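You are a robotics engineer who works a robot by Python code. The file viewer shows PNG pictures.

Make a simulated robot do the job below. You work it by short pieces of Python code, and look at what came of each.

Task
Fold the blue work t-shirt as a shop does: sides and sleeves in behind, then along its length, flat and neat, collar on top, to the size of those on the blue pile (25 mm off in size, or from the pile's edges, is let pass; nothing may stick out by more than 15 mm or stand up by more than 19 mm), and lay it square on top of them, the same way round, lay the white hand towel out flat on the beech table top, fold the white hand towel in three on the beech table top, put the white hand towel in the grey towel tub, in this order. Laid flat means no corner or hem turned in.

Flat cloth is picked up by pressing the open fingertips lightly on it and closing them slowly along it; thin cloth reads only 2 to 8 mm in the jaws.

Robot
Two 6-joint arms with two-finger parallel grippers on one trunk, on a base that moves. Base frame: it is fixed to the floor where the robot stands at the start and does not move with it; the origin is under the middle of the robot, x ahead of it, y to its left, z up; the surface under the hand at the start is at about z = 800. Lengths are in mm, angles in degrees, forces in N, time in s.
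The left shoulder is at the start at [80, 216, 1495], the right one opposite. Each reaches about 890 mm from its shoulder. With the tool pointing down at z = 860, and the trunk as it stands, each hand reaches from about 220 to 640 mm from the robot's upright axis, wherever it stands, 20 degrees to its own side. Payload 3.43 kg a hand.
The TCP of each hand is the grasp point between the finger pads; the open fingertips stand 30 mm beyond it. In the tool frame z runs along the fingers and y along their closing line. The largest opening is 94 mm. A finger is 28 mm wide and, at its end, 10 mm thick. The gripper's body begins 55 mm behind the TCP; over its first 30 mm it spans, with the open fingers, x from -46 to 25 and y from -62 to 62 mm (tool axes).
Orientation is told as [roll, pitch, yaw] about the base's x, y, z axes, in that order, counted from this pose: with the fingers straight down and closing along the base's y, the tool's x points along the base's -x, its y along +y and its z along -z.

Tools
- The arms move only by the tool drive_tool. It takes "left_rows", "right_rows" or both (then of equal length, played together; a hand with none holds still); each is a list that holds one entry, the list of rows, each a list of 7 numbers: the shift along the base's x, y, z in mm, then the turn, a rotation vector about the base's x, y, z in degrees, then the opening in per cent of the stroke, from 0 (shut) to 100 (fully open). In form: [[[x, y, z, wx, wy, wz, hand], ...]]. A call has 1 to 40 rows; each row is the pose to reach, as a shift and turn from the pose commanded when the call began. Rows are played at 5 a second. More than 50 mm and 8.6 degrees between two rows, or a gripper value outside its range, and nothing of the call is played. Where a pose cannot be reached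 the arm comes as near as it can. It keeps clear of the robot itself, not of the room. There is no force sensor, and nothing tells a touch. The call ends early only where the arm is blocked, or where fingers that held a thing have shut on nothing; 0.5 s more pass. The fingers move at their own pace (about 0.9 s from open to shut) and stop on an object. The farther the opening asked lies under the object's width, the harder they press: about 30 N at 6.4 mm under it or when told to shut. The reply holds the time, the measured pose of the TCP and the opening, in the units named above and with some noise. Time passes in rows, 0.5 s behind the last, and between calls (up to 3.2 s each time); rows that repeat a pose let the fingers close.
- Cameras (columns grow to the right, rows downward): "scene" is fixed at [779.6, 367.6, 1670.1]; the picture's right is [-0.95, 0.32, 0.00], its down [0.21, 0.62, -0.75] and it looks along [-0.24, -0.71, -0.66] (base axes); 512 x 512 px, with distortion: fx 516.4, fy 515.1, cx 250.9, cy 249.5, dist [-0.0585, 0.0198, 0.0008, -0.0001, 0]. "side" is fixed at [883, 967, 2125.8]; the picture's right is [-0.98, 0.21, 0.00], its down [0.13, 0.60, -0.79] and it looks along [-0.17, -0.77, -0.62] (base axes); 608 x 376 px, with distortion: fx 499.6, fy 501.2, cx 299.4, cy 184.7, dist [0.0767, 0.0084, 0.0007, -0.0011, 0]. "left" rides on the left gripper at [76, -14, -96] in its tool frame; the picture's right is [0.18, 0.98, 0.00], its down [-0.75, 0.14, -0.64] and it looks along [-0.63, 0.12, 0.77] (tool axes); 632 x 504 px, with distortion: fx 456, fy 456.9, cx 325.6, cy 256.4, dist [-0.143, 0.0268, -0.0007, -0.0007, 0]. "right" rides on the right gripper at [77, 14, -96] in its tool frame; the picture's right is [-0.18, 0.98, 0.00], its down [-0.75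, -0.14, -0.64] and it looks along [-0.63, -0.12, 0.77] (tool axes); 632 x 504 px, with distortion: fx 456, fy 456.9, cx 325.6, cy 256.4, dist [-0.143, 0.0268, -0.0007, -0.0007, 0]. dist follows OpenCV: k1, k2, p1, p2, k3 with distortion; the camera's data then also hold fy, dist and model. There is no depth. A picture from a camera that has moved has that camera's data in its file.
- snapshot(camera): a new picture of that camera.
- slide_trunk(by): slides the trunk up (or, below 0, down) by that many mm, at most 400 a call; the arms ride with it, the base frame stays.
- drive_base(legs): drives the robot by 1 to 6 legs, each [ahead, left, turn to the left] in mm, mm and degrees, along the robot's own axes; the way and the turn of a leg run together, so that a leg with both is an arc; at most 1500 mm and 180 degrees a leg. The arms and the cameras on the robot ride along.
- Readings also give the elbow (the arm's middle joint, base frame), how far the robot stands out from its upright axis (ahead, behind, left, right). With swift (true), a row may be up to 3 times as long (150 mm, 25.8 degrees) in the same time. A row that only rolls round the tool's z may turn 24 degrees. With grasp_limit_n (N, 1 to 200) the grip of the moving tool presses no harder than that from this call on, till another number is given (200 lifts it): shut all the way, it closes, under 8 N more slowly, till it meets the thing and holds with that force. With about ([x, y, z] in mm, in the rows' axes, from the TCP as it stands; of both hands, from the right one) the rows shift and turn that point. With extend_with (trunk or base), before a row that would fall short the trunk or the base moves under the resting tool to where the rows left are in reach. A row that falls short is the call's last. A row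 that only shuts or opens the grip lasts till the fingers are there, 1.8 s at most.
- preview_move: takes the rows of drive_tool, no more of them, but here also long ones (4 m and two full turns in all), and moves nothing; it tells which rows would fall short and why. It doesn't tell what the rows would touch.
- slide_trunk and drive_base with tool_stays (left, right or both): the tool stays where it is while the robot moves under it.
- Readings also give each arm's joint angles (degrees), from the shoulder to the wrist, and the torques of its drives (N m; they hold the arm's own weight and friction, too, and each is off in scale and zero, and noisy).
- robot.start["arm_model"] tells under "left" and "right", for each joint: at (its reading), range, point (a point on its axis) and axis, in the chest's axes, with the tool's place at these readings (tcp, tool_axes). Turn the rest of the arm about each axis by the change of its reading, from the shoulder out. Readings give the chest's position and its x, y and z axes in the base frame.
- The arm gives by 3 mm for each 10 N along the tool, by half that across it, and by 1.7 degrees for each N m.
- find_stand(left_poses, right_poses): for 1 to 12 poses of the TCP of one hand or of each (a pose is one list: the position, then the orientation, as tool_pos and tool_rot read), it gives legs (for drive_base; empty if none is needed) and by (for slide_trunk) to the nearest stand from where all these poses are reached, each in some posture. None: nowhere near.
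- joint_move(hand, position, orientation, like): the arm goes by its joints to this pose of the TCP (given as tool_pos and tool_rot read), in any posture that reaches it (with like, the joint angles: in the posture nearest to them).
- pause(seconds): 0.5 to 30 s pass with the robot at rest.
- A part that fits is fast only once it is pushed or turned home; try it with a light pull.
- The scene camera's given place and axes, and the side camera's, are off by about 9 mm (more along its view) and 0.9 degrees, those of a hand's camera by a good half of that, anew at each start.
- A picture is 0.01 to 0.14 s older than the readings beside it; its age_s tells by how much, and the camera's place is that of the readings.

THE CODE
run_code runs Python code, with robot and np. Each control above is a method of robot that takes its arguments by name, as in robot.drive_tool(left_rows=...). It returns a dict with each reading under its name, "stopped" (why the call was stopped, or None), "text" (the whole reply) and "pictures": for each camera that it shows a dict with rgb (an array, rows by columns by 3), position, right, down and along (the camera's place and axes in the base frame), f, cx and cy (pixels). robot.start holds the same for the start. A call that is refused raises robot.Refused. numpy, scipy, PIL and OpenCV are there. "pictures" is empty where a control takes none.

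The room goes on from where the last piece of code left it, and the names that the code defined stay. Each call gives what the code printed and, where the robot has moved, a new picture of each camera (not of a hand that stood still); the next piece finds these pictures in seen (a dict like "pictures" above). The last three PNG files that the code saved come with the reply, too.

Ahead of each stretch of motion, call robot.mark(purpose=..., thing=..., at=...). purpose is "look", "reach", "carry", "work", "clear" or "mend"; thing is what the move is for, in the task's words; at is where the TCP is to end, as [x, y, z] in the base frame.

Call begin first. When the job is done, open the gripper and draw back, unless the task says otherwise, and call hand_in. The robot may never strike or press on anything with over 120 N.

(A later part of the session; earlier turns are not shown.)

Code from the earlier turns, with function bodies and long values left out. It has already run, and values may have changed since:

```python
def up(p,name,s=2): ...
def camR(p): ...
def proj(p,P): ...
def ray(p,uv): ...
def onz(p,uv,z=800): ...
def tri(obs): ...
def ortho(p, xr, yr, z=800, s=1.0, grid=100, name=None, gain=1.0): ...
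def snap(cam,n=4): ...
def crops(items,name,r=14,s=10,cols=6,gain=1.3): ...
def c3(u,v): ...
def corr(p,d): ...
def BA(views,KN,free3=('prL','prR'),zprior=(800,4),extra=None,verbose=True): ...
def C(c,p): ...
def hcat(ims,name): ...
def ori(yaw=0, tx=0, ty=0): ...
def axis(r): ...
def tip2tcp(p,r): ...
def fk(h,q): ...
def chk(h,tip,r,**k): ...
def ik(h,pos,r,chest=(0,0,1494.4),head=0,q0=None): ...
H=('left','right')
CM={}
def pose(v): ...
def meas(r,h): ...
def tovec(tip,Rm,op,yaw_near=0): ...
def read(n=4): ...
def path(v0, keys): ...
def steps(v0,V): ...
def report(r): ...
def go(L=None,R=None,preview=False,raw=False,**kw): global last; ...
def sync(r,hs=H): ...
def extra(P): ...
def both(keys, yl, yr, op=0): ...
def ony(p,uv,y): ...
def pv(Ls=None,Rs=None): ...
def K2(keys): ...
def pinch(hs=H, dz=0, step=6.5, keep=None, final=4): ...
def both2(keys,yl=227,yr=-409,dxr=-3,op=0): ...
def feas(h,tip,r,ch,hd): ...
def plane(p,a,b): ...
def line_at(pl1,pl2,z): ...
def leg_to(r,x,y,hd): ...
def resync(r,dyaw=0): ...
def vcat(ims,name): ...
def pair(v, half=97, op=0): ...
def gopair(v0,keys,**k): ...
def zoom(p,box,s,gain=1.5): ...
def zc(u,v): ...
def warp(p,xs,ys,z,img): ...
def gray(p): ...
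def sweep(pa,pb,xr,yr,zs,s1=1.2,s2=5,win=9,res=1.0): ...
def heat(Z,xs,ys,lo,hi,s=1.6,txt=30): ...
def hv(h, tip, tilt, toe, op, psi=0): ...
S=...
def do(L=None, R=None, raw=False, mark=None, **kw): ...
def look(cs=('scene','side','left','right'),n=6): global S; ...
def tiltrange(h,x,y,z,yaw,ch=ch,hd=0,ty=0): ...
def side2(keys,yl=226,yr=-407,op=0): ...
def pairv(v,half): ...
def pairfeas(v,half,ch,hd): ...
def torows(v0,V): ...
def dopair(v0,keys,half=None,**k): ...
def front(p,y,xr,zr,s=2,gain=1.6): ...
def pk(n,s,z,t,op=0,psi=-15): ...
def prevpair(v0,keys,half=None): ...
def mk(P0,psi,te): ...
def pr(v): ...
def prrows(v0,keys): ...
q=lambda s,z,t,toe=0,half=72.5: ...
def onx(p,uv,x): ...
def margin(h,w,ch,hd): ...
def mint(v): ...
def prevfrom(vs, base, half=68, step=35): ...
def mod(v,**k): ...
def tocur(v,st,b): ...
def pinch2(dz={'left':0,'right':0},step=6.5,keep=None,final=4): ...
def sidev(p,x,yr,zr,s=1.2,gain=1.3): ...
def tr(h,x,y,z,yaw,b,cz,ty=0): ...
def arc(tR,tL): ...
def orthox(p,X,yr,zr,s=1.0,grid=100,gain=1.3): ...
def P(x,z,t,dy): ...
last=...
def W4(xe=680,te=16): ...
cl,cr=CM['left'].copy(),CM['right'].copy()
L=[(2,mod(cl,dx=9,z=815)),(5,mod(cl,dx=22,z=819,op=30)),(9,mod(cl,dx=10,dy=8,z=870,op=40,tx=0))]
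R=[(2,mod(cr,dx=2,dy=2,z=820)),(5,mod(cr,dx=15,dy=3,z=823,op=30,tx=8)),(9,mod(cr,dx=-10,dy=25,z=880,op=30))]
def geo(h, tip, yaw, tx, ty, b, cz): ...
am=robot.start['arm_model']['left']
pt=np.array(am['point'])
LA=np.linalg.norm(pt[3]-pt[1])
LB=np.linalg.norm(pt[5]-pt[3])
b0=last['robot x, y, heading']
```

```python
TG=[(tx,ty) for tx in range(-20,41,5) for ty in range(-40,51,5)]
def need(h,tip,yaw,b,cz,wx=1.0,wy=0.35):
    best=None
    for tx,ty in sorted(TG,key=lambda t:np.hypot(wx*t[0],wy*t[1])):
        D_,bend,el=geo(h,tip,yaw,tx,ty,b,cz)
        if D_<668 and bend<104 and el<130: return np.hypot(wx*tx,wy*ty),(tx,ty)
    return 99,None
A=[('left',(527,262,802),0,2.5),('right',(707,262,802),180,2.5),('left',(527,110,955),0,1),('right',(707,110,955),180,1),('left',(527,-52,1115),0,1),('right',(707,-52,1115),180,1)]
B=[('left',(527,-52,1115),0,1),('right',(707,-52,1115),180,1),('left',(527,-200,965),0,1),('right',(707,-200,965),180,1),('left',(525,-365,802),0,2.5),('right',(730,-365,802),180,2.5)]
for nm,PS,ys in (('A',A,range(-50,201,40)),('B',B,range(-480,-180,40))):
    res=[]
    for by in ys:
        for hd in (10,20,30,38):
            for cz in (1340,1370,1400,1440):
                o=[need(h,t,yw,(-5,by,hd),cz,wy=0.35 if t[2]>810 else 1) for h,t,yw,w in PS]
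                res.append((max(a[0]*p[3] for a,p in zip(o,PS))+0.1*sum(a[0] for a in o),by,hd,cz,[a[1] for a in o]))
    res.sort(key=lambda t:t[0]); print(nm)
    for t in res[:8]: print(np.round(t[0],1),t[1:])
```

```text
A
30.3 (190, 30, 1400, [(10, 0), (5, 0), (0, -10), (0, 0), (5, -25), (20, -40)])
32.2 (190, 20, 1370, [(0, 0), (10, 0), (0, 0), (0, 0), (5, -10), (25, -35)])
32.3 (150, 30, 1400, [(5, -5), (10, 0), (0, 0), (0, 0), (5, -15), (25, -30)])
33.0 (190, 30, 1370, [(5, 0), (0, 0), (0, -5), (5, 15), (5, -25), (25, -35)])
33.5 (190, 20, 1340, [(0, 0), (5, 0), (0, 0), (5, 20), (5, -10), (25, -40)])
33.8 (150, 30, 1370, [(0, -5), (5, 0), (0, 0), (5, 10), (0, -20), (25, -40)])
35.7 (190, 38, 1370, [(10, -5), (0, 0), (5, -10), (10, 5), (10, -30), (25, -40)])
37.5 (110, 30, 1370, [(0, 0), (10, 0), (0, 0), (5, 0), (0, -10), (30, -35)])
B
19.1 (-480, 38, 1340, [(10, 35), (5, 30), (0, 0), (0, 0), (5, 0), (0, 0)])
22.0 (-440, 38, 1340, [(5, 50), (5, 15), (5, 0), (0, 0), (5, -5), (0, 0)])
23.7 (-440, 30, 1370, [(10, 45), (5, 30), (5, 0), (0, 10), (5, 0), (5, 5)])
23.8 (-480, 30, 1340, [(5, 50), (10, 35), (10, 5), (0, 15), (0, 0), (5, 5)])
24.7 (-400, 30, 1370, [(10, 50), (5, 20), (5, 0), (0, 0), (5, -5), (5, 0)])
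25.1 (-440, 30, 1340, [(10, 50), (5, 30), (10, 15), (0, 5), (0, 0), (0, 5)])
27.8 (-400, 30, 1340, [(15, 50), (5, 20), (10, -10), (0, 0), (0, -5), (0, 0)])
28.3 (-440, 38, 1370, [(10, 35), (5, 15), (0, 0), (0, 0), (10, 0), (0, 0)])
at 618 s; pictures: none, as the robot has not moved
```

```python
print(last['stands out'], robot.start['stands out'])
def show(b,cz,PS):
    print(b,cz,[need(h,t,yw,b,cz,wy=0.7 if t[2]>810 else 1)[1] for h,t,yw,w in PS])
A=[('left',(527,262,802),0,2.5),('right',(707,262,802),180,2.5),('left',(527,130,935),0,1),('right',(707,130,935),180,1),('left',(527,-20,1070),0,1),('right',(707,-20,1070),180,1)]
for b in [(-5,60,36),(-5,60,30),(-5,30,36),(-5,90,30)]:
    for cz in (1340,1370,1400): show(b,cz,A)
B=[('left',(527,-20,1070),0,1),('right',(707,-20,1070),180,1),('left',(527,-200,965),0,1),('right',(707,-200,965),180,1),('left',(525,-365,802),0,2.5),('right',(730,-365,802),180,2.5)]
for b in [(-5,-380,30),(-5,-340,25),(-5,-420,33),(-5,-300,20)]:
    for cz in (1340,1370): show(b,cz,B)
fs=robot.find_stand(left_poses=[[527,262,832,0,0,0]],right_poses=[[707,262,832,0,0,180]]); print(fs['text'])
```

```text
[720.0, 410.0, 410.0, 350.0] [580.0, 330.0, 310.0, 490.0]
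(-5, 60, 36) 1340 [(0, 0), (5, 5), (0, 0), (5, 5), (0, 0), (35, 5)]
(-5, 60, 36) 1370 [(5, 0), (5, 10), (0, 0), (0, 0), (0, 0), (30, 5)]
(-5, 60, 36) 1400 [(10, 0), (15, 5), (0, 0), (0, 0), (0, -5), (25, 10)]
(-5, 60, 30) 1340 [(0, 0), (10, 5), (0, 0), (0, 5), (10, -15), (30, 20)]
(-5, 60, 30) 1370 [(0, 0), (10, 15), (0, 0), (0, 0), (0, 0), (30, 0)]
(-5, 60, 30) 1400 [(5, 0), (20, 10), (0, 0), (0, 0), (0, 0), (25, 0)]
(-5, 30, 36) 1340 [(0, 0), (5, 10), (0, 0), (5, 0), (10, -10), (30, 25)]
(-5, 30, 36) 1370 [(5, 0), (10, 10), (0, 0), (0, 0), (0, 0), (30, 5)]
(-5, 30, 36) 1400 [(10, 0), (15, 15), (0, 0), (0, 0), (0, 0), (25, 5)]
(-5, 90, 30) 1340 [(0, 0), (5, 5), (0, 0), (5, 0), (0, 0), (30, 25)]
(-5, 90, 30) 1370 [(0, 0), (10, 5), (0, 0), (0, 0), (0, 0), (30, 0)]
(-5, 90, 30) 1400 [(5, 0), (15, 10), (0, 0), (0, 0), (0, 0), (25, 0)]
(-5, -380, 30) 1340 [(25, 15), (10, 15), (10, -10), (0, 0), (5, 0), (0, 0)]
(-5, -380, 30) 1370 [(20, 15), (10, 20), (5, 0), (0, 0), (10, 0), (0, 5)]
(-5, -340, 25) 1340 [(30, 15), (10, 15), (15, 0), (0, 0), (0, -5), (0, 0)]
(-5, -340, 25) 1370 [(25, 15), (10, 15), (5, -10), (0, 0), (5, -5), (5, 0)]
(-5, -420, 33) 1340 [(20, 20), (10, 25), (10, 0), (0, 0), (5, 0), (0, 0)]
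(-5, -420, 33) 1370 [(15, 15), (10, 25), (0, 0), (0, 0), (5, -5), (0, 5)]
(-5, -300, 20) 1340 [(30, 25), (10, 10), (15, -5), (0, 0), (0, -5), (0, 0)]
(-5, -300, 20) 1370 [(30, 0), (10, 15), (10, 0), (0, 0), (5, -5), (5, 0)]
legs: None
by: None
at 618 s; pictures: scene, side
```

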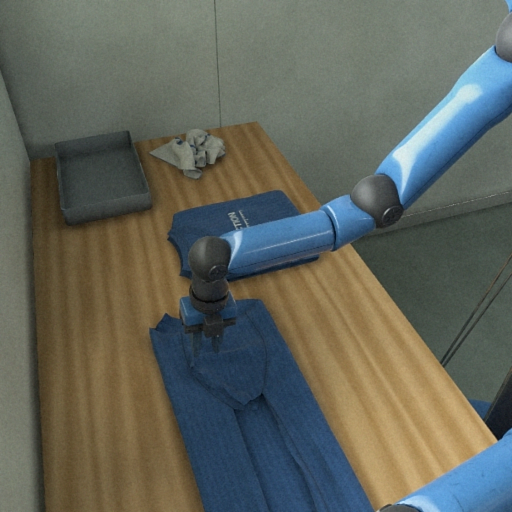

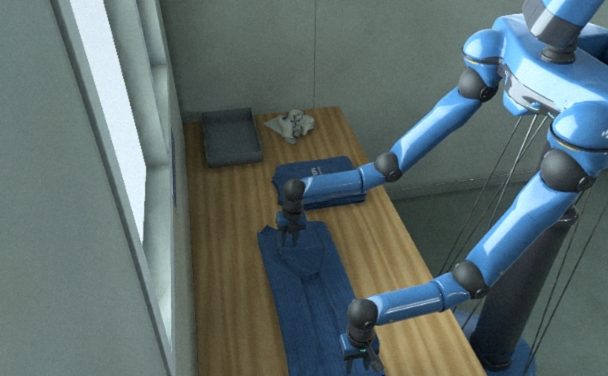

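```python
def pvs(st,cz,Ls,Rs):
    b=np.array(last['robot x, y, heading'],float); dz=last['chest position'][2]-cz
    f=lambda v: mod(tocur(np.array(v,float),st,b),dz=dz)
    return pv([f(v) for v in Ls],[f(v) for v in Rs])
for st,cz in [((-5,60,36),1340),((-5,30,36),1320),((-5,10,38),1300)]:
  for (xl,xr,lt,rt) in [(527,707,(0,0),(0,3)),(520,714,(4,-8),(3,3)),(512,722,(8,-8),(3,5))]:
    Ls=[[xl,262,860,0,lt[0],lt[1],40],[xl,262,802,0,lt[0],lt[1],40]]; Rs=[[xr,200,860,150,rt[0],rt[1],40],[xr,262,802,180,rt[0],rt[1],40]]
    print(st,cz,xl,xr,lt,rt,'->',pvs(st,cz,Ls,Rs)[:330])
```

```text
(-5, 60, 36) 1340 527 707 (0, 0) (0, 3) -> every row is in reach
(-5, 60, 36) 1340 520 714 (4, -8) (3, 3) -> every row is in reach
(-5, 60, 36) 1340 512 722 (8, -8) (3, 5) -> every row is in reach
(-5, 30, 36) 1320 527 707 (0, 0) (0, 3) -> every row is in reach
(-5, 30, 36) 1320 520 714 (4, -8) (3, 3) -> every row is in reach
(-5, 30, 36) 1320 512 722 (8, -8) (3, 5) -> every row is in reach
(-5, 10, 38) 1300 527 707 (0, 0) (0, 3) -> every row is in reach
(-5, 10, 38) 1300 520 714 (4, -8) (3, 3) -> every row is in reach
(-5, 10, 38) 1300 512 722 (8, -8) (3, 5) -> every row is in reach
at 618 s; pictures: scene, side
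```

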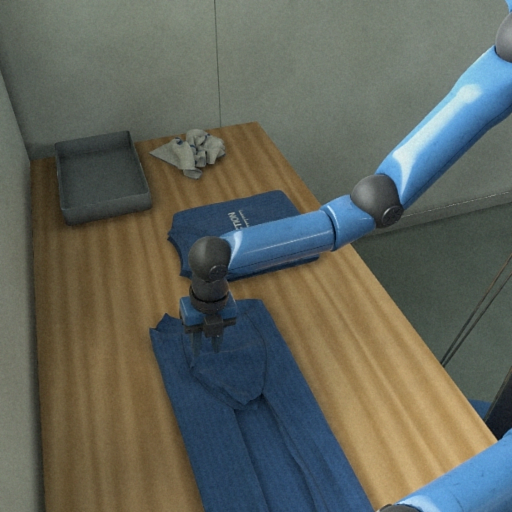

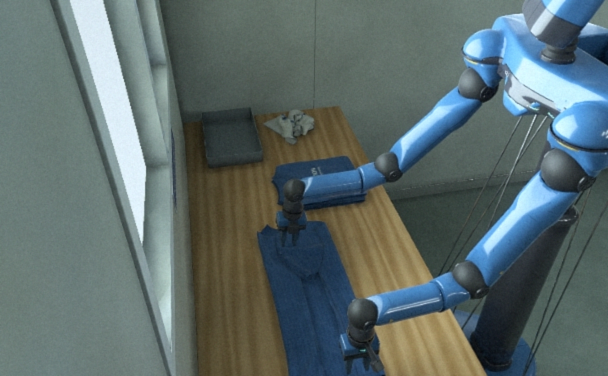

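```python
st,cz=(-5,60,36),1340
for xl in (547,567,587,607,647):
    Ls=[[xl,262,860,0,0,0,40],[xl,262,802,0,0,0,40]]; Rs=[[707,200,860,150,0,3,40],[707,262,802,180,0,3,40]]
    print(xl,'->',pvs(st,cz,Ls,Rs)[:300])
print()
st=(-5,-380,30)
for xl in (525,565,605):
    Ls=[[527,-20,1070,0,25,15,0],[527,-200,965,0,10,-10,0],[xl,-365,802,0,5,0,60]]; Rs=[[707,-20,1070,180,10,15,0],[707,-200,965,180,0,0,0],[730,-365,802,180,0,0,60]]
    print(xl,'->',pvs(st,cz,Ls,Rs)[:400])
```

```text
547 -> every row is in reach
567 -> left hand would fall short: row 2 (row 2: the arm is stretched; short by 36.0 mm and 0.0 degrees; no clear posture reaches the last pose from here; it does with the base 71.0 mm ahead and -71.0 to the left; it does with the tool turned by [-18.0, -24.0, 0.0] degrees about the base axes; with extend_
587 -> left hand would fall short: row 1, 2 (row 1: the arm is stretched; short by 21.0 mm and 2.0 degrees; the last pose is in reach with the trunk moved by -300.0 mm; with extend_with the robot looks for a place from which the rows are in reach)
607 -> left hand would fall short: row 1, 2 (row 1: the arm is stretched; short by 55.0 mm and 6.0 degrees; the last pose is in reach with the trunk moved by -300.0 mm; with extend_with the robot looks for a place from which the rows are in reach)
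647 -> left hand would fall short: row 1, 2 (row 1: the arm is stretched; short by 118.0 mm and 12.0 degrees; no clear posture reaches the last pose from here; it does with the base 141.0 mm ahead and -141.0 to the left; with extend_with the robot looks for a place from which the rows are in reach)

525 -> left hand would fall short: row 3 (row 3: the arm would meet the other arm; short by 44.0 mm and 2.0 degrees; no clear posture reaches the last pose from here; it does with the base 0.0 mm ahead and -200.0 to the left; with extend_with the robot looks for a place from which the rows are in reach)
565 -> left hand would fall short: row 3 (row 3: the arm would meet the other arm; short by 66.0 mm and 3.0 degrees; the last pose is in reach with the trunk moved by -250.0 mm; with extend_with the robot looks for a place from which the rows are in reach)
605 -> left hand would fall short: row 3 (row 3: the arm would meet the other arm; short by 93.0 mm and 4.0 degrees; the last pose is in reach with the trunk moved by -150.0 mm; with extend_with the robot looks for a place from which the rows are in reach)
at 618 s; pictures: scene, side
```

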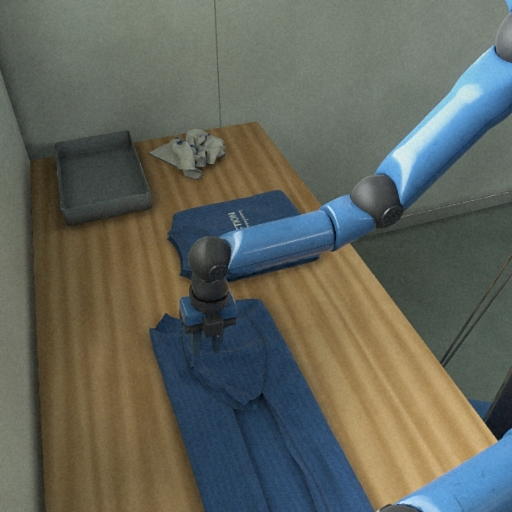

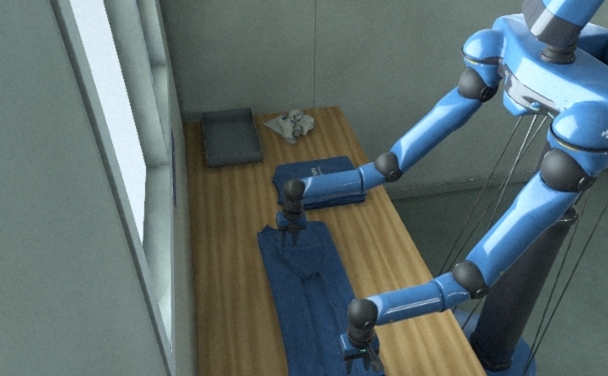

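```python
SA,SB,cz=(-5,60,36),(-5,-550,36),1340
def chk(h,v,b): 
    D_,bend,el=geo(h,v[:3],*v[3:6],b,cz); return round(D_),round(bend)
for ya,za in [(-80,1060)]:
  for lt in [(25,-10),(30,0),(30,-15),(35,-20)]:
    print('L',lt,[chk('left',[527,ya,za,0,*lt],(-5,by,36)) for by in (60,-100,-250,-400,-550)])
  for rt in [(15,45),(20,40),(25,45),(15,55),(25,35)]:
    print('R',rt,[chk('right',[707,ya,za,180,*rt],(-5,by,36)) for by in (60,-100,-250,-400,-550)])
```

```text
L (25, -10) [(593, 89), (524, 99), (499, 103), (517, 104), (576, 100)]
L (30, 0) [(602, 89), (521, 97), (484, 100), (491, 99), (541, 95)]
L (30, -15) [(571, 84), (504, 93), (484, 98), (508, 100), (573, 98)]
L (35, -20) [(551, 78), (488, 87), (472, 92), (502, 96), (572, 95)]
R (15, 45) [(511, 112), (480, 102), (498, 91), (557, 78), (646, 58)]
R (20, 40) [(486, 110), (459, 101), (483, 90), (548, 78), (643, 59)]
R (25, 45) [(482, 105), (450, 94), (470, 83), (533, 71), (627, 53)]
R (15, 55) [(531, 110), (493, 98), (503, 85), (554, 71), (638, 53)]
R (25, 35) [(462, 107), (439, 99), (470, 89), (542, 78), (641, 59)]
at 618 s; pictures: none, as the robot has not moved
```

```python
LA_=[[527,262,850,0,0,0,40],[527,262,802,0,0,0,0],[527,190,890,0,3,-8,0],[527,100,975,0,10,-12,0],[527,10,1045,0,20,-12,0],[527,-70,1062,0,28,-8,0]]
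RA_=[[707,230,850,160,3,5,40],[707,262,802,180,3,3,0],[707,190,890,180,5,12,0],[707,100,975,180,12,25,0],[707,10,1045,180,22,36,0],[707,-70,1062,180,28,42,0]]
print('A',pvs(SA,cz,LA_,RA_)[:500])
for by in (-60,-200,-350,-450,-550):
    print(by,pvs((-5,by,36),cz,[LA_[-1]],[RA_[-1]])[:300])
LB_=[LA_[-1],[527,-160,1010,0,20,0,0],[527,-260,915,0,10,5,0],[527,-352,822,0,3,10,0],[525,-365,802,0,0,0,70]]
RB_=[RA_[-1],[707,-160,1010,180,18,34,0],[707,-260,915,180,8,26,0],[707,-352,822,180,0,20,0],[730,-365,802,180,0,3,70]]
print('B',pvs(SB,cz,LB_,RB_)[:500])
```

```text
A left hand would fall short: row 5, 6 (row 5: the arm would meet the robot's body; short by 37.0 mm and 3.0 degrees; no clear posture reaches the last pose from here; it does with the base -141.0 mm ahead and -141.0 to the left; with extend_with the robot looks for a place from which the rows are in reach)
-60 left hand would fall short: row 1 (row 1: the arm would meet the robot's body; short by 20.0 mm and 2.0 degrees; no clear posture reaches the last pose from here; it does with the base -100.0 mm ahead and 0.0 to the left; it does with the tool turned by [-3.0, 27.0, -13.0] degrees about the base axe
-200 every row is in reach
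-350 every row is in reach
-450 every row is in reach
-550 every row is in reach
B every row is in reach
at 618 s; pictures: scene, side
```

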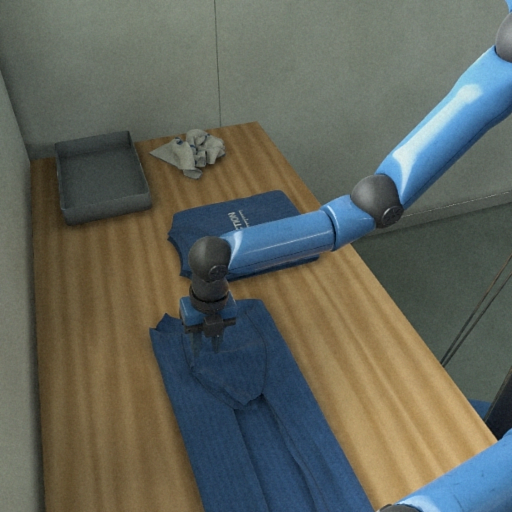

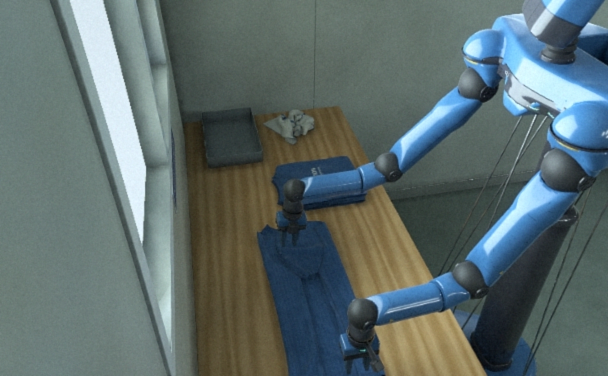

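```python
lt,rt=(22,-5),(22,38)
LA_=[[527,262,850,0,0,0,40],[527,262,802,0,0,0,0],[527,215,880,0,3,-5,0],[527,160,970,0,10,-6,0],[527,120,1040,0,*lt,0]]
RA_=[[707,230,850,160,3,5,40],[707,262,802,180,3,3,0],[707,215,880,180,5,12,0],[707,160,970,180,12,25,0],[707,120,1040,180,*rt,0]]
print('A',pvs(SA,cz,LA_,RA_)[:500])
l,r_2=[527,-90,1040,0,*lt,0],[707,-90,1040,180,*rt,0]
for by in (-150,-250,-350,-450,-550):
    print(by,pvs((-5,by,36),cz,[l],[r_2])[:300], chk('left',l,(-5,by,36)),chk('right',r_2,(-5,by,36)))
```

```text
A every row is in reach
-150 every row is in reach (530, 101) (459, 95)
-250 every row is in reach (513, 103) (479, 88)
-350 every row is in reach (515, 104) (519, 80)
-450 every row is in reach (535, 103) (573, 71)
-550 every row is in reach (573, 99) (638, 58)
at 618 s; pictures: scene, side
```

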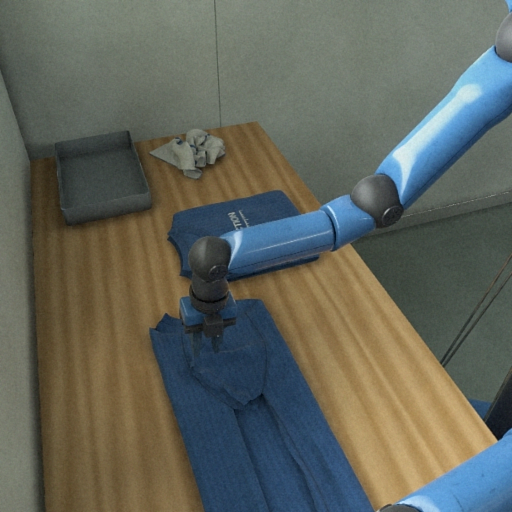

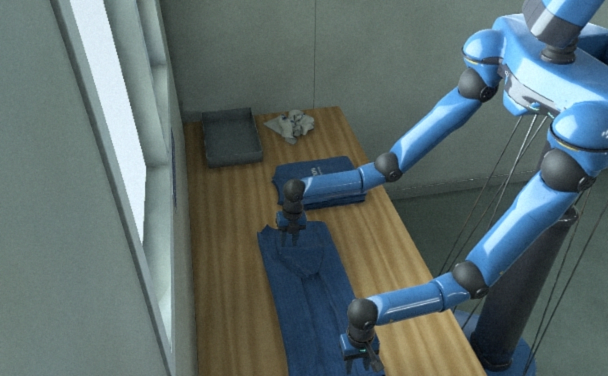

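```python
L=[(10,np.array([525,262,902,-20,8,0,44.]))]
R=[(10,np.array([660,-345,905,132,6,-2,44.]))]
L=[(13,L[0][1])]; R=[(13,R[0][1])]
r=do(L,R,mark=('reach','blue work t-shirt (hem)',[707,262,832]))
if r is not None:
    h0=last['robot x, y, heading'][2]
    lg=leg_to(last,-8,60,36); print(lg)
    r=robot.drive_base(legs=[lg],tool_stays='left'); print(r['stopped']); last=r
    CM['right'][3]+=r['robot x, y, heading'][2]-h0; resync(r,0); report(r)
```

```text
rows 13 {'left': array([6.9, 8.1]), 'right': array([13.9,  4.9])}
every row is in reach
t 621.6 stopped None chest [-13.2, -42.7, 1400.1] base [-16.1, -42.7, 0.2]
left is [525.  261.4 902.6 -20.3   8.2  -0.2  43.4] err [-0.  -0.6  0.6 -0.3  0.2 -0.2] 
   q [11.7, 14.1, 0.0, 96.6, 1.9, -102.7, -31.6] tq [-2.02, 16.69, 1.1, 6.68, 0.06, -0.01, 0.07]
right is [ 660.2 -344.5  905.6  131.9    6.1   -2.2   44.5] err [ 0.2  0.5  0.6 -0.1  0.1 -0.2] 
   q [7.9, 38.3, 0.0, 58.5, -1.3, -90.4, -139.7] tq [-0.77, 25.49, 0.37, 6.04, -0.09, 0.09, -0.07]
[40.25732740545297, 96.66630885629277, 35.8]
None
{'left': array([526. , 260.3, 902.4, -20.5,   8.1,  -0.1,  44. ]), 'right': array([718.8, 207.6, 905.5, 167.5,   6.2,   1.8,  44. ])}
t 627.5 stopped None chest [-4.3, 60.4, 1400.1] base [-2.9, 60.8, 35.9]
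left is [526.  260.3 902.4 -20.5   8.1  -0.1  43.4] err [0. 0. 0. 0. 0. 0.] 
   q [-38.0, 35.2, 0.0, 63.2, -0.3, -90.3, -18.3] tq [-1.77, 22.08, 1.05, 7.16, 0.09, 0.02, 0.16]
right is [718.8 207.6 905.5 167.5   6.2   1.8  44.5] err [0. 0. 0. 0. 0. 0.] 
   q [7.9, 38.2, 0.0, 58.5, -1.3, -90.4, -139.7] tq [-0.66, 25.81, 0.41, 5.88, -0.07, 0.11, -0.08]
at 628 s; pictures: scene, right, left, side
```

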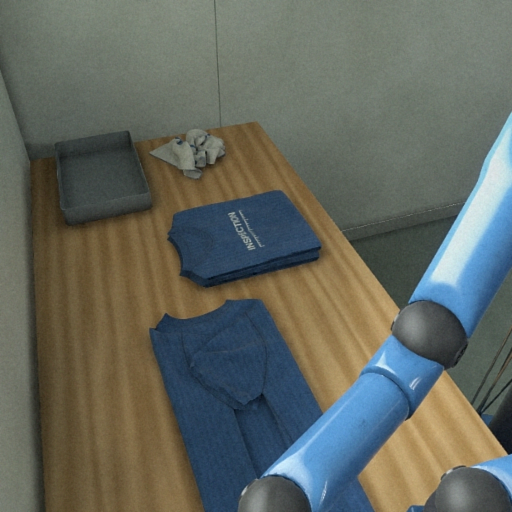

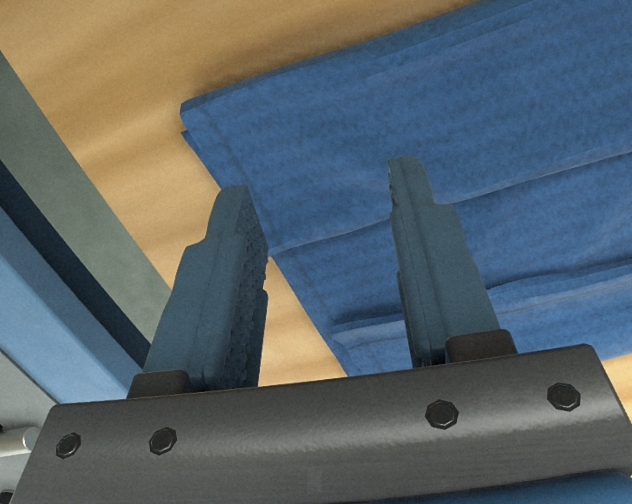

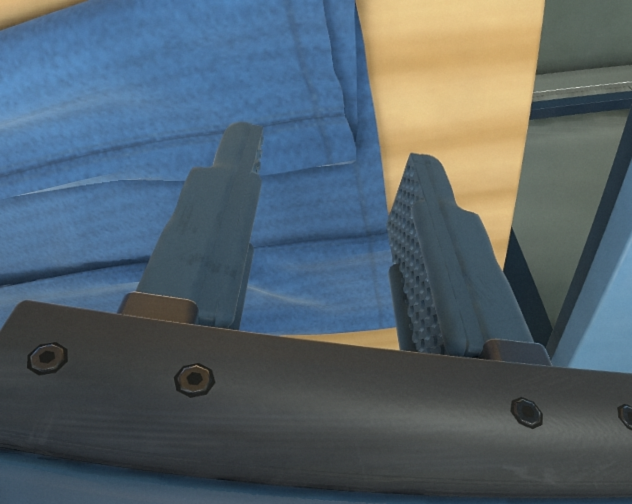

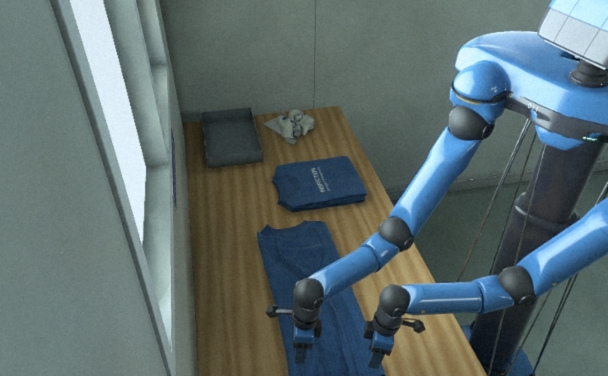

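```python
look(); S1=dict(S)
a=ortho(S['right'],(460,790),(130,330),z=806,s=2.6,grid=20,gain=1.3)
b=ortho(S['left'],(460,790),(130,330),z=806,s=2.6,grid=20,gain=1.2)
hcat([b,a],'a.png')
ortho(S['scene'],(460,790),(-450,0),z=806,s=2.6,grid=50,name='b.png',gain=1.6)
r=robot.slide_trunk(by=-58); last=r; resync(r,0)
```

```text
{'left': array([525.6, 260.8, 844.9, -20.5,   8.1,   0. ,  44. ]), 'right': array([718.5, 207.8, 848.3, 167.5,   6.2,   1.8,  44. ])}
at 629 s; pictures: scene, right, left, side, a.png, b.png
```

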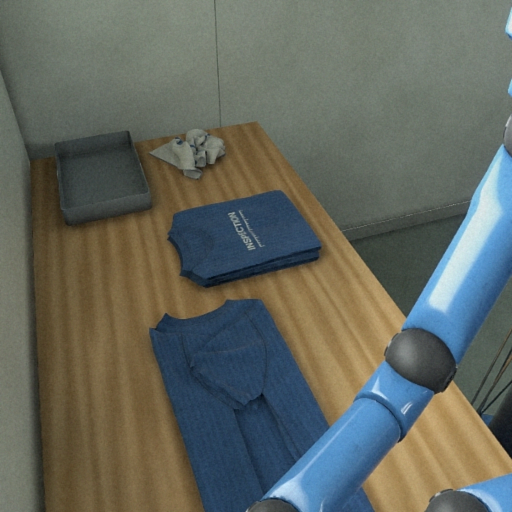

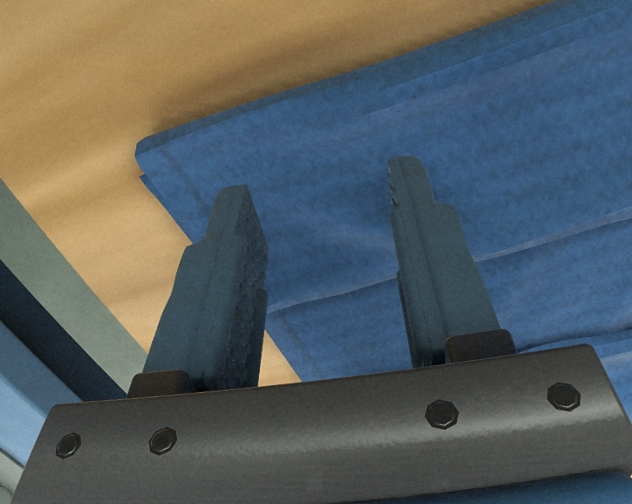

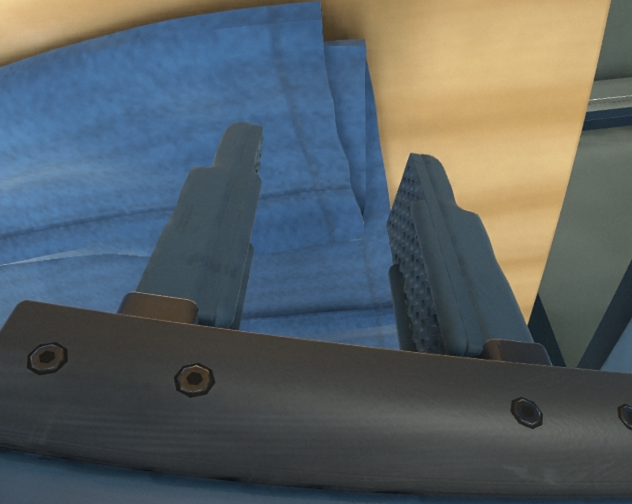

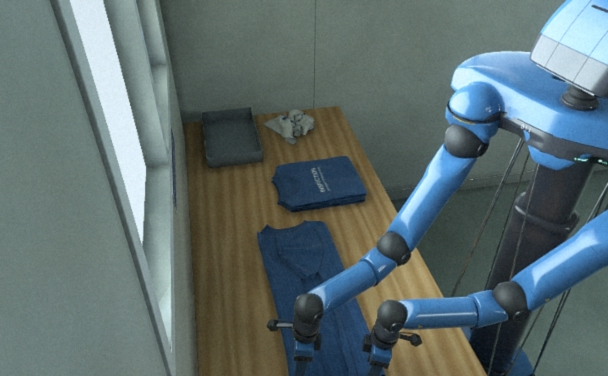

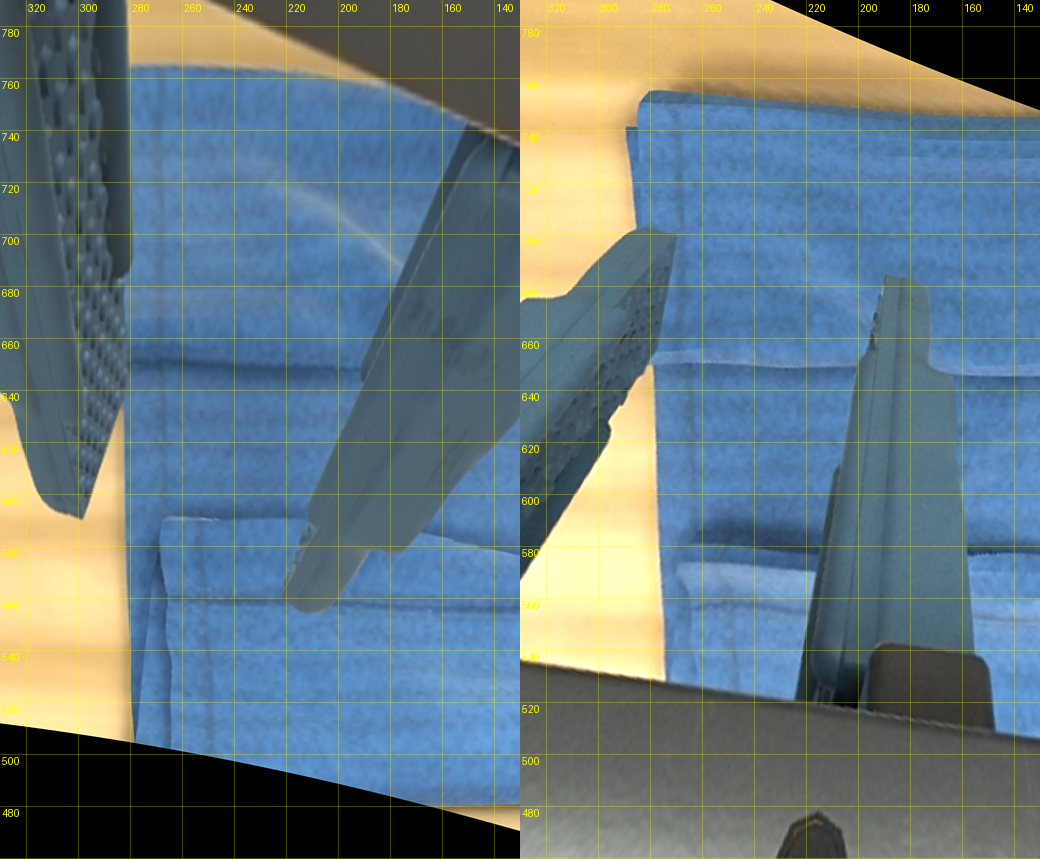

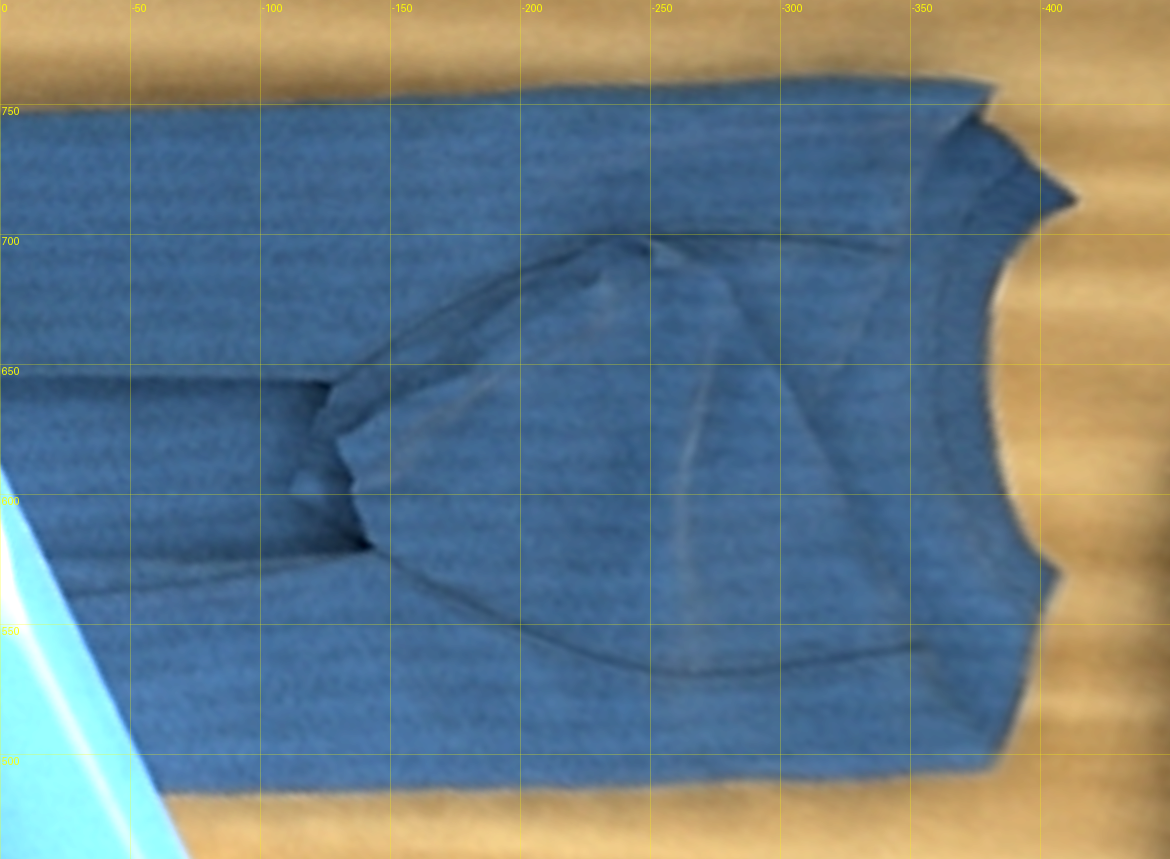

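```python
ok=None
for rt in [(5,-3),(8,-3),(10,-3),(8,0)]:
    L=[(4,np.array([525,263,838,-3,2,-3,49.])),(8,np.array([525,263,803,0,0,-4,49.]))]
    R=[(4,np.array([713,266,838,178,rt[0],rt[1],49.])),(8,np.array([713,270,803,180,rt[0],rt[1],49.]))]
    if 'every row' in go(L,R,preview=True)['text'] and 'every row' in pv([L[-1][1]],[mod(R[-1][1],z=799,dx=2)]): ok=rt; break
print(ok)
if ok: 
    do(L,R); look(('left','right'))
```

```text
rows 8 {'left': array([11.9,  6.4]), 'right': array([21.1,  4. ])}
right hand would fall short: row 8 (row 8: the arm is stretched; short by 4.0 mm and 0.0 degrees; the last pose is in reach with the trunk moved by -150.0 mm; with extend_with the robot looks for a place from which the rows are in reach)
rows 8 {'left': array([11.9,  6.4]), 'right': array([21.1,  4.1])}
every row is in reach
(8, -3)
rows 8 {'left': array([11.9,  6.4]), 'right': array([21.1,  4.1])}
every row is in reach
t 631.0 stopped None chest [-4.9, 59.9, 1342.4] base [-2.9, 60.8, 35.9]
left is [525.5 262.3 803.4  -0.1   0.1  -3.9  49.3] err [ 0.5 -0.7  0.4 -0.1  0.1  0.1] 
   q [-36.1, 44.3, 0.0, 39.6, 4.0, -83.7, -0.2] tq [-1.58, 23.1, 1.12, 6.41, 0.11, -0.08, 0.08]
right is [713.5 269.9 804.6 179.9   8.   -3.1  47.8] err [ 0.5 -0.1  1.6 -0.1 -0.  -0.1] 
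   q [0.4, 50.9, 0.0, 26.4, -7.5, -72.7, -142.6] tq [-1.5, 25.2, 0.48, 4.19, 0.26, 0.15, -0.02]
at 631 s; pictures: scene, right, left, side
```

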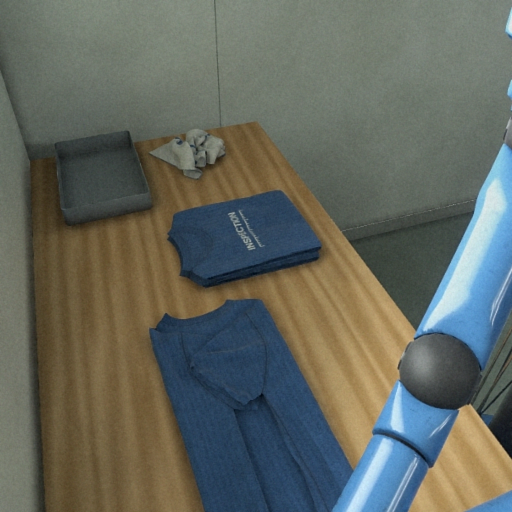

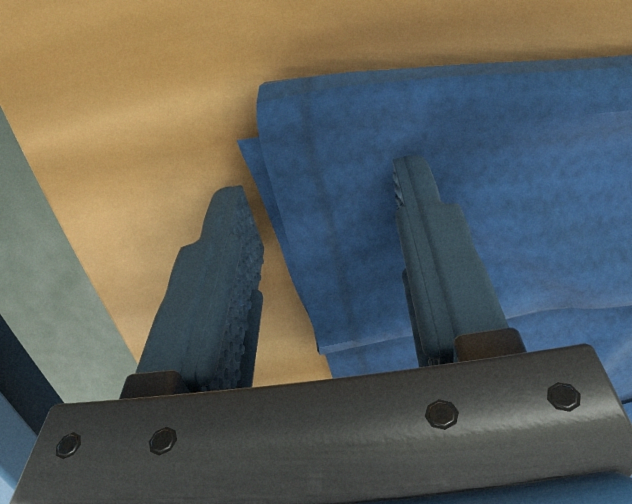

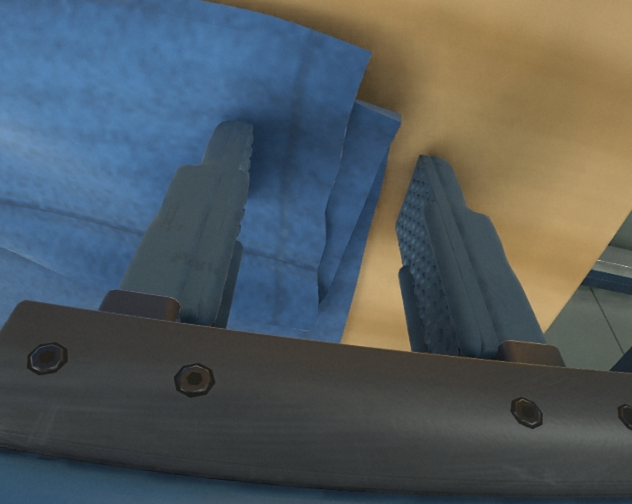

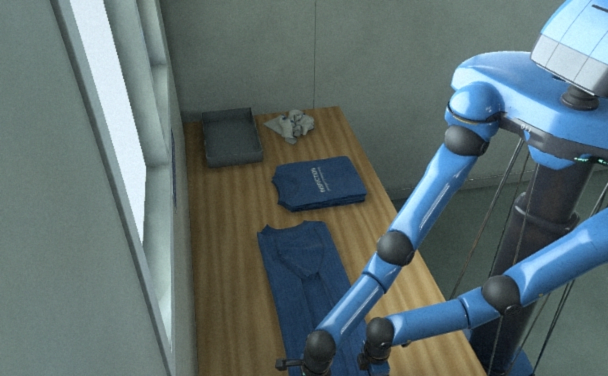

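```python
pinch2({'left':-1.5,'right':-0.3},keep={'left':(0,-0.85),'right':(0,-0.85)})
look(('left','right'))
hcat([zoom(S['left'],(200,30,480,300),2,1.4),zoom(S['right'],(170,50,450,320),2,1.6)],'a.png')
```

```text
t 634.0 stopped None chest [-5.9, 60.3, 1342.4] base [-2.9, 60.9, 35.9]
left is [526.1 243.9 804.9   0.2   0.3  -3.9   4.9] err [ 1.1 -0.   3.4  0.2  0.3  0.1] 
   q [-37.9, 44.5, 0.0, 39.3, 3.9, -83.5, 1.9] tq [-3.0, 19.92, 1.18, 3.87, 0.42, -0.11, 0.17]
right is [713.4 252.3 805.8 180.1   8.2  -2.9   5.4] err [0.4 1.4 3.1 0.1 0.2 0.1] 
   q [1.9, 45.8, 0.0, 36.6, -7.1, -77.3, -144.9] tq [0.11, 23.65, 0.26, 3.41, -0.63, -0.14, -0.07]
at 635 s; pictures: scene, right, left, side, a.png
```

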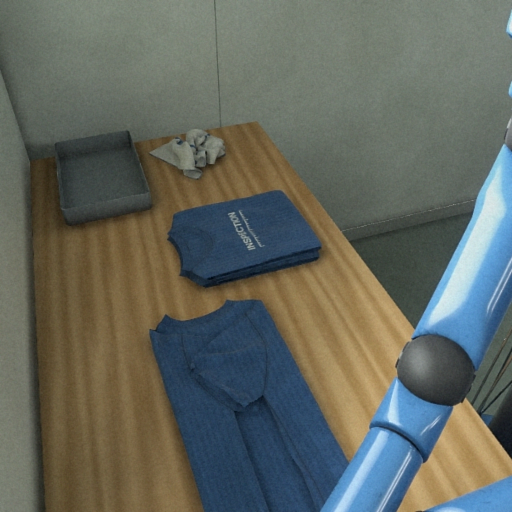

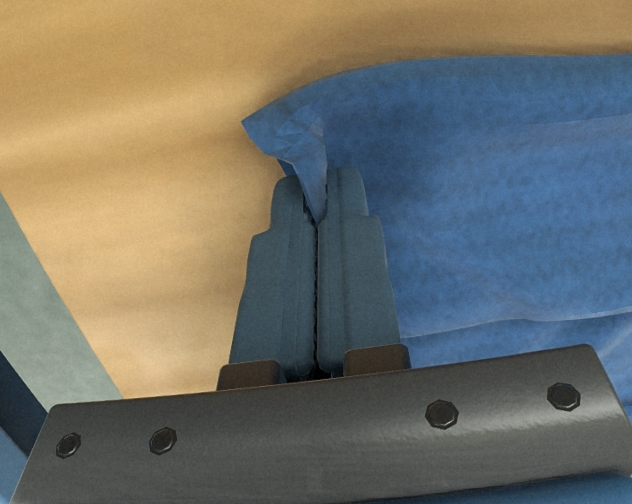

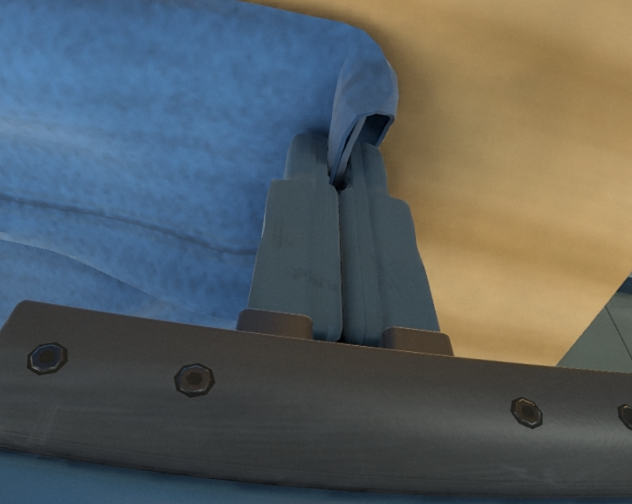

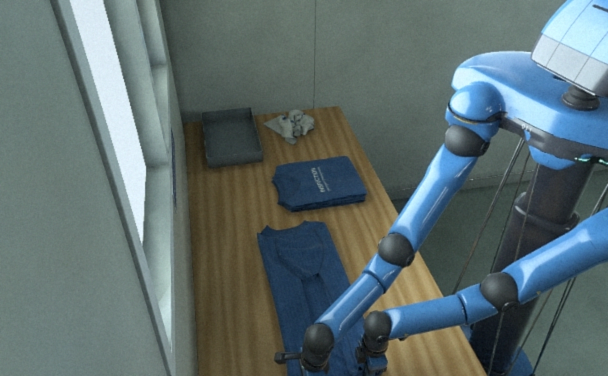

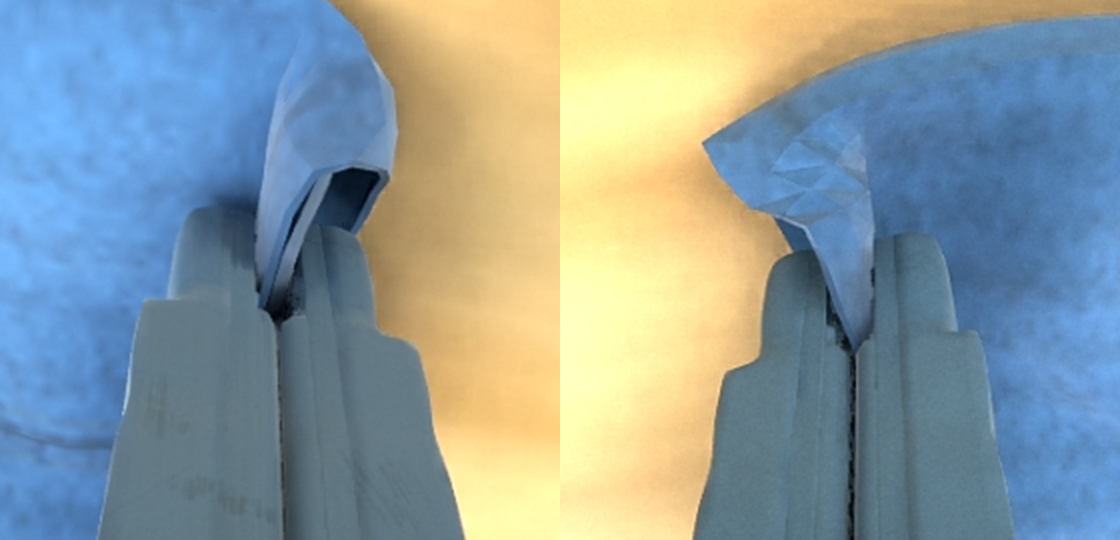

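```python
lt,rt=(20,-5),(20,36)
L=[(4,np.array([525,212,862,0,2,-6,0.])),(8,np.array([525,158,945,0,10,-7,0.])),(12,np.array([526,108,1018,0,*lt,0.]))]
R=[(4,np.array([714,219,862,180,8,8,0.])),(8,np.array([715,165,945,180,13,23,0.])),(12,np.array([716,115,1018,180,*rt,0.]))]
r=do(L,R,mark=('work','blue work t-shirt (fold the hem up to the shoulders)',[720,-340,850]))
if r is not None:
    look(); hcat([zoom(S['side'],(230,190,450,376),5,1.5)],'a.png')
```

```text
rows 12 {'left': array([28.9,  3.4]), 'right': array([29. ,  4.8])}
every row is in reach
t 637.5 stopped None chest [-4.0, 60.2, 1342.3] base [-2.9, 60.9, 35.9]
left is [ 526.1  106.9 1017.8   -0.    19.9   -5.     4.9] err [ 0.1 -1.1 -0.2 -0.  -0.1  0. ] 
   q [-52.6, 38.6, 0.0, 87.2, -1.0, -105.2, 16.3] tq [-1.88, 23.19, 1.2, 6.82, 0.15, 0.31, 0.09]
right is [ 715.9  114.9 1017.2  180.2   19.9   35.9    4.9] err [-0.1 -0.1 -0.8  0.2 -0.1 -0.1] 
   q [29.8, 24.4, 0.0, 103.7, 33.1, -99.6, -160.0] tq [-0.2, 21.82, 0.49, 4.92, 0.62, 0.7, -0.14]
at 638 s; pictures: scene, right, left, side, a.png
```

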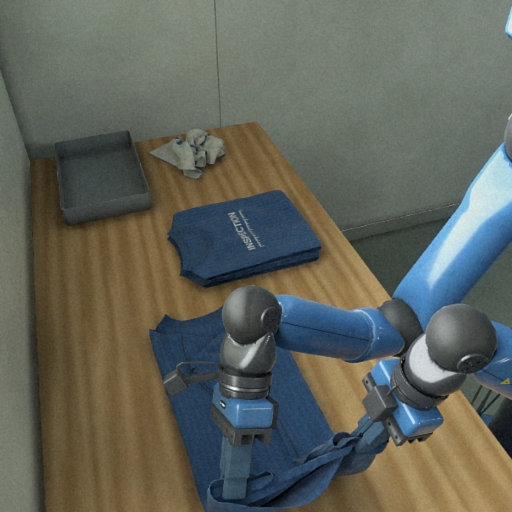

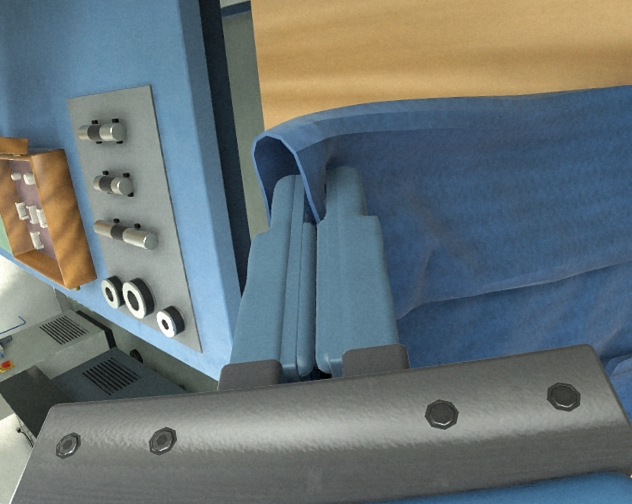

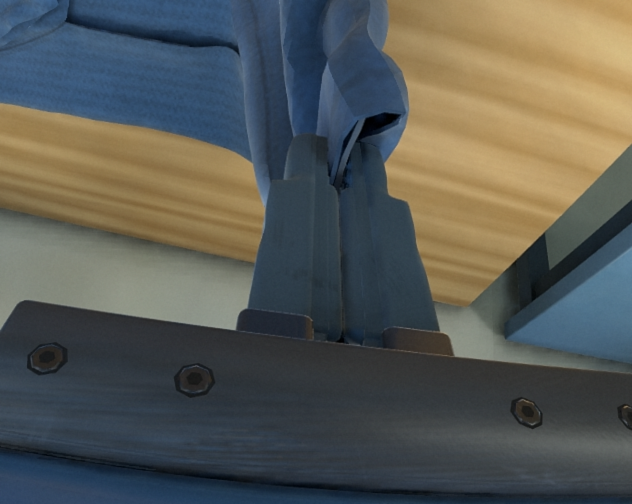

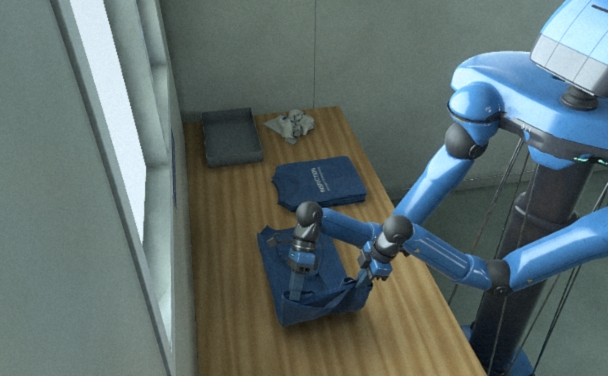

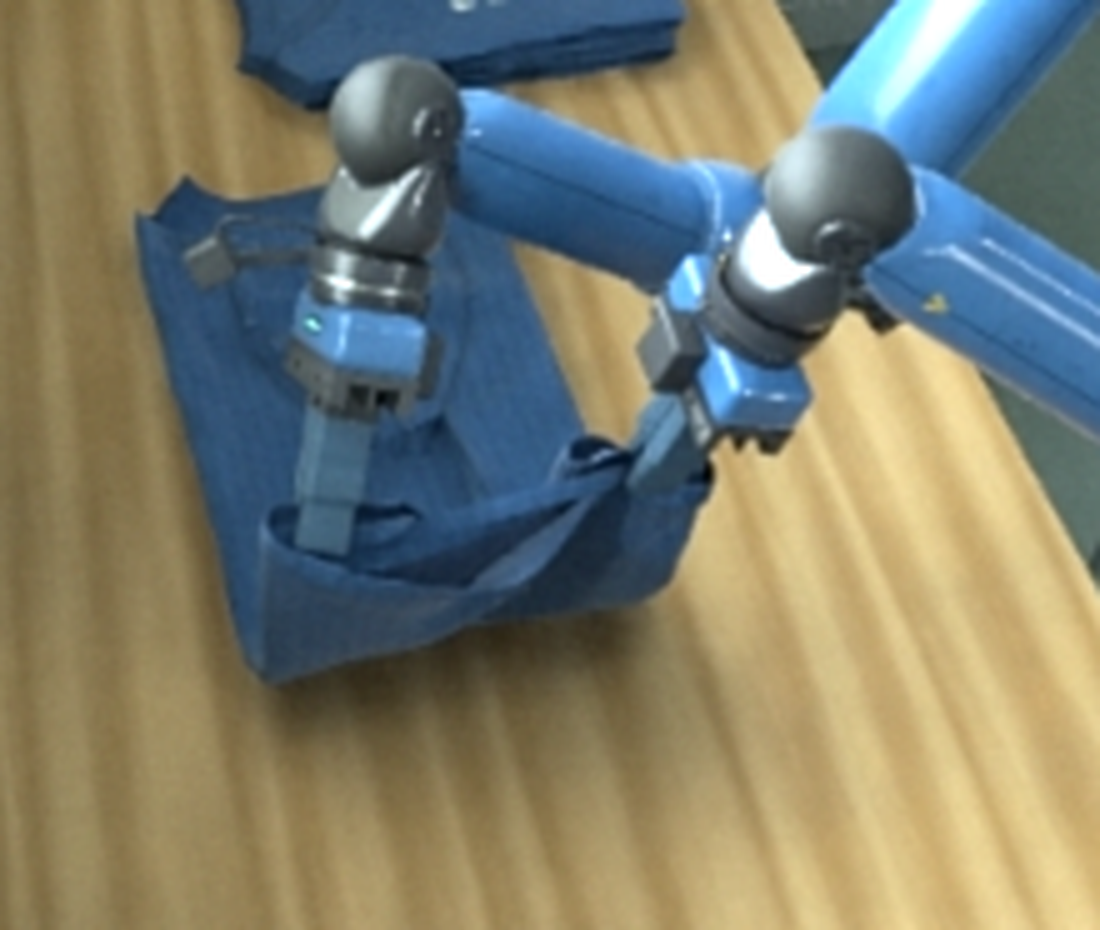

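```python
h0=last['robot x, y, heading'][2]
lg=leg_to(last,-2,-135,36); print(lg)
r=robot.drive_base(legs=[lg]); print(r['stopped']); last=r; resync(r,r['robot x, y, heading'][2]-h0); report(r)
look(('scene','side')); hcat([zoom(S['side'],(230,170,450,356),5,1.5)],'a.png')
```

```text
[-114.28021943821612, -159.11524498686788, 0.10000000000000142]
None
{'left': array([ 527.1,  -87.4, 1017.2,    0.1,   20. ,   -5. ,    0. ]), 'right': array([ 716.4,  -79. , 1017. ,  180.3,   19.9,   36. ,    0. ])}
t 640.3 stopped None chest [-3.6, -136.3, 1342.3] base [-4.7, -134.1, 36.0]
left is [ 527.1  -87.4 1017.2    0.1   20.    -5.     4.9] err [0. 0. 0. 0. 0. 0.] 
   q [-52.6, 38.6, 0.0, 87.1, -1.0, -105.1, 16.3] tq [-1.87, 23.0, 1.03, 6.44, 0.0, 0.21, 0.15]
right is [ 716.4  -79.  1017.   180.3   19.9   36.     4.9] err [0. 0. 0. 0. 0. 0.] 
   q [29.8, 24.5, 0.0, 103.6, 33.0, -99.6, -160.0] tq [-0.31, 21.14, 0.37, 5.04, 0.77, 0.64, -0.14]
at 641 s; pictures: scene, right, left, side, a.png
```

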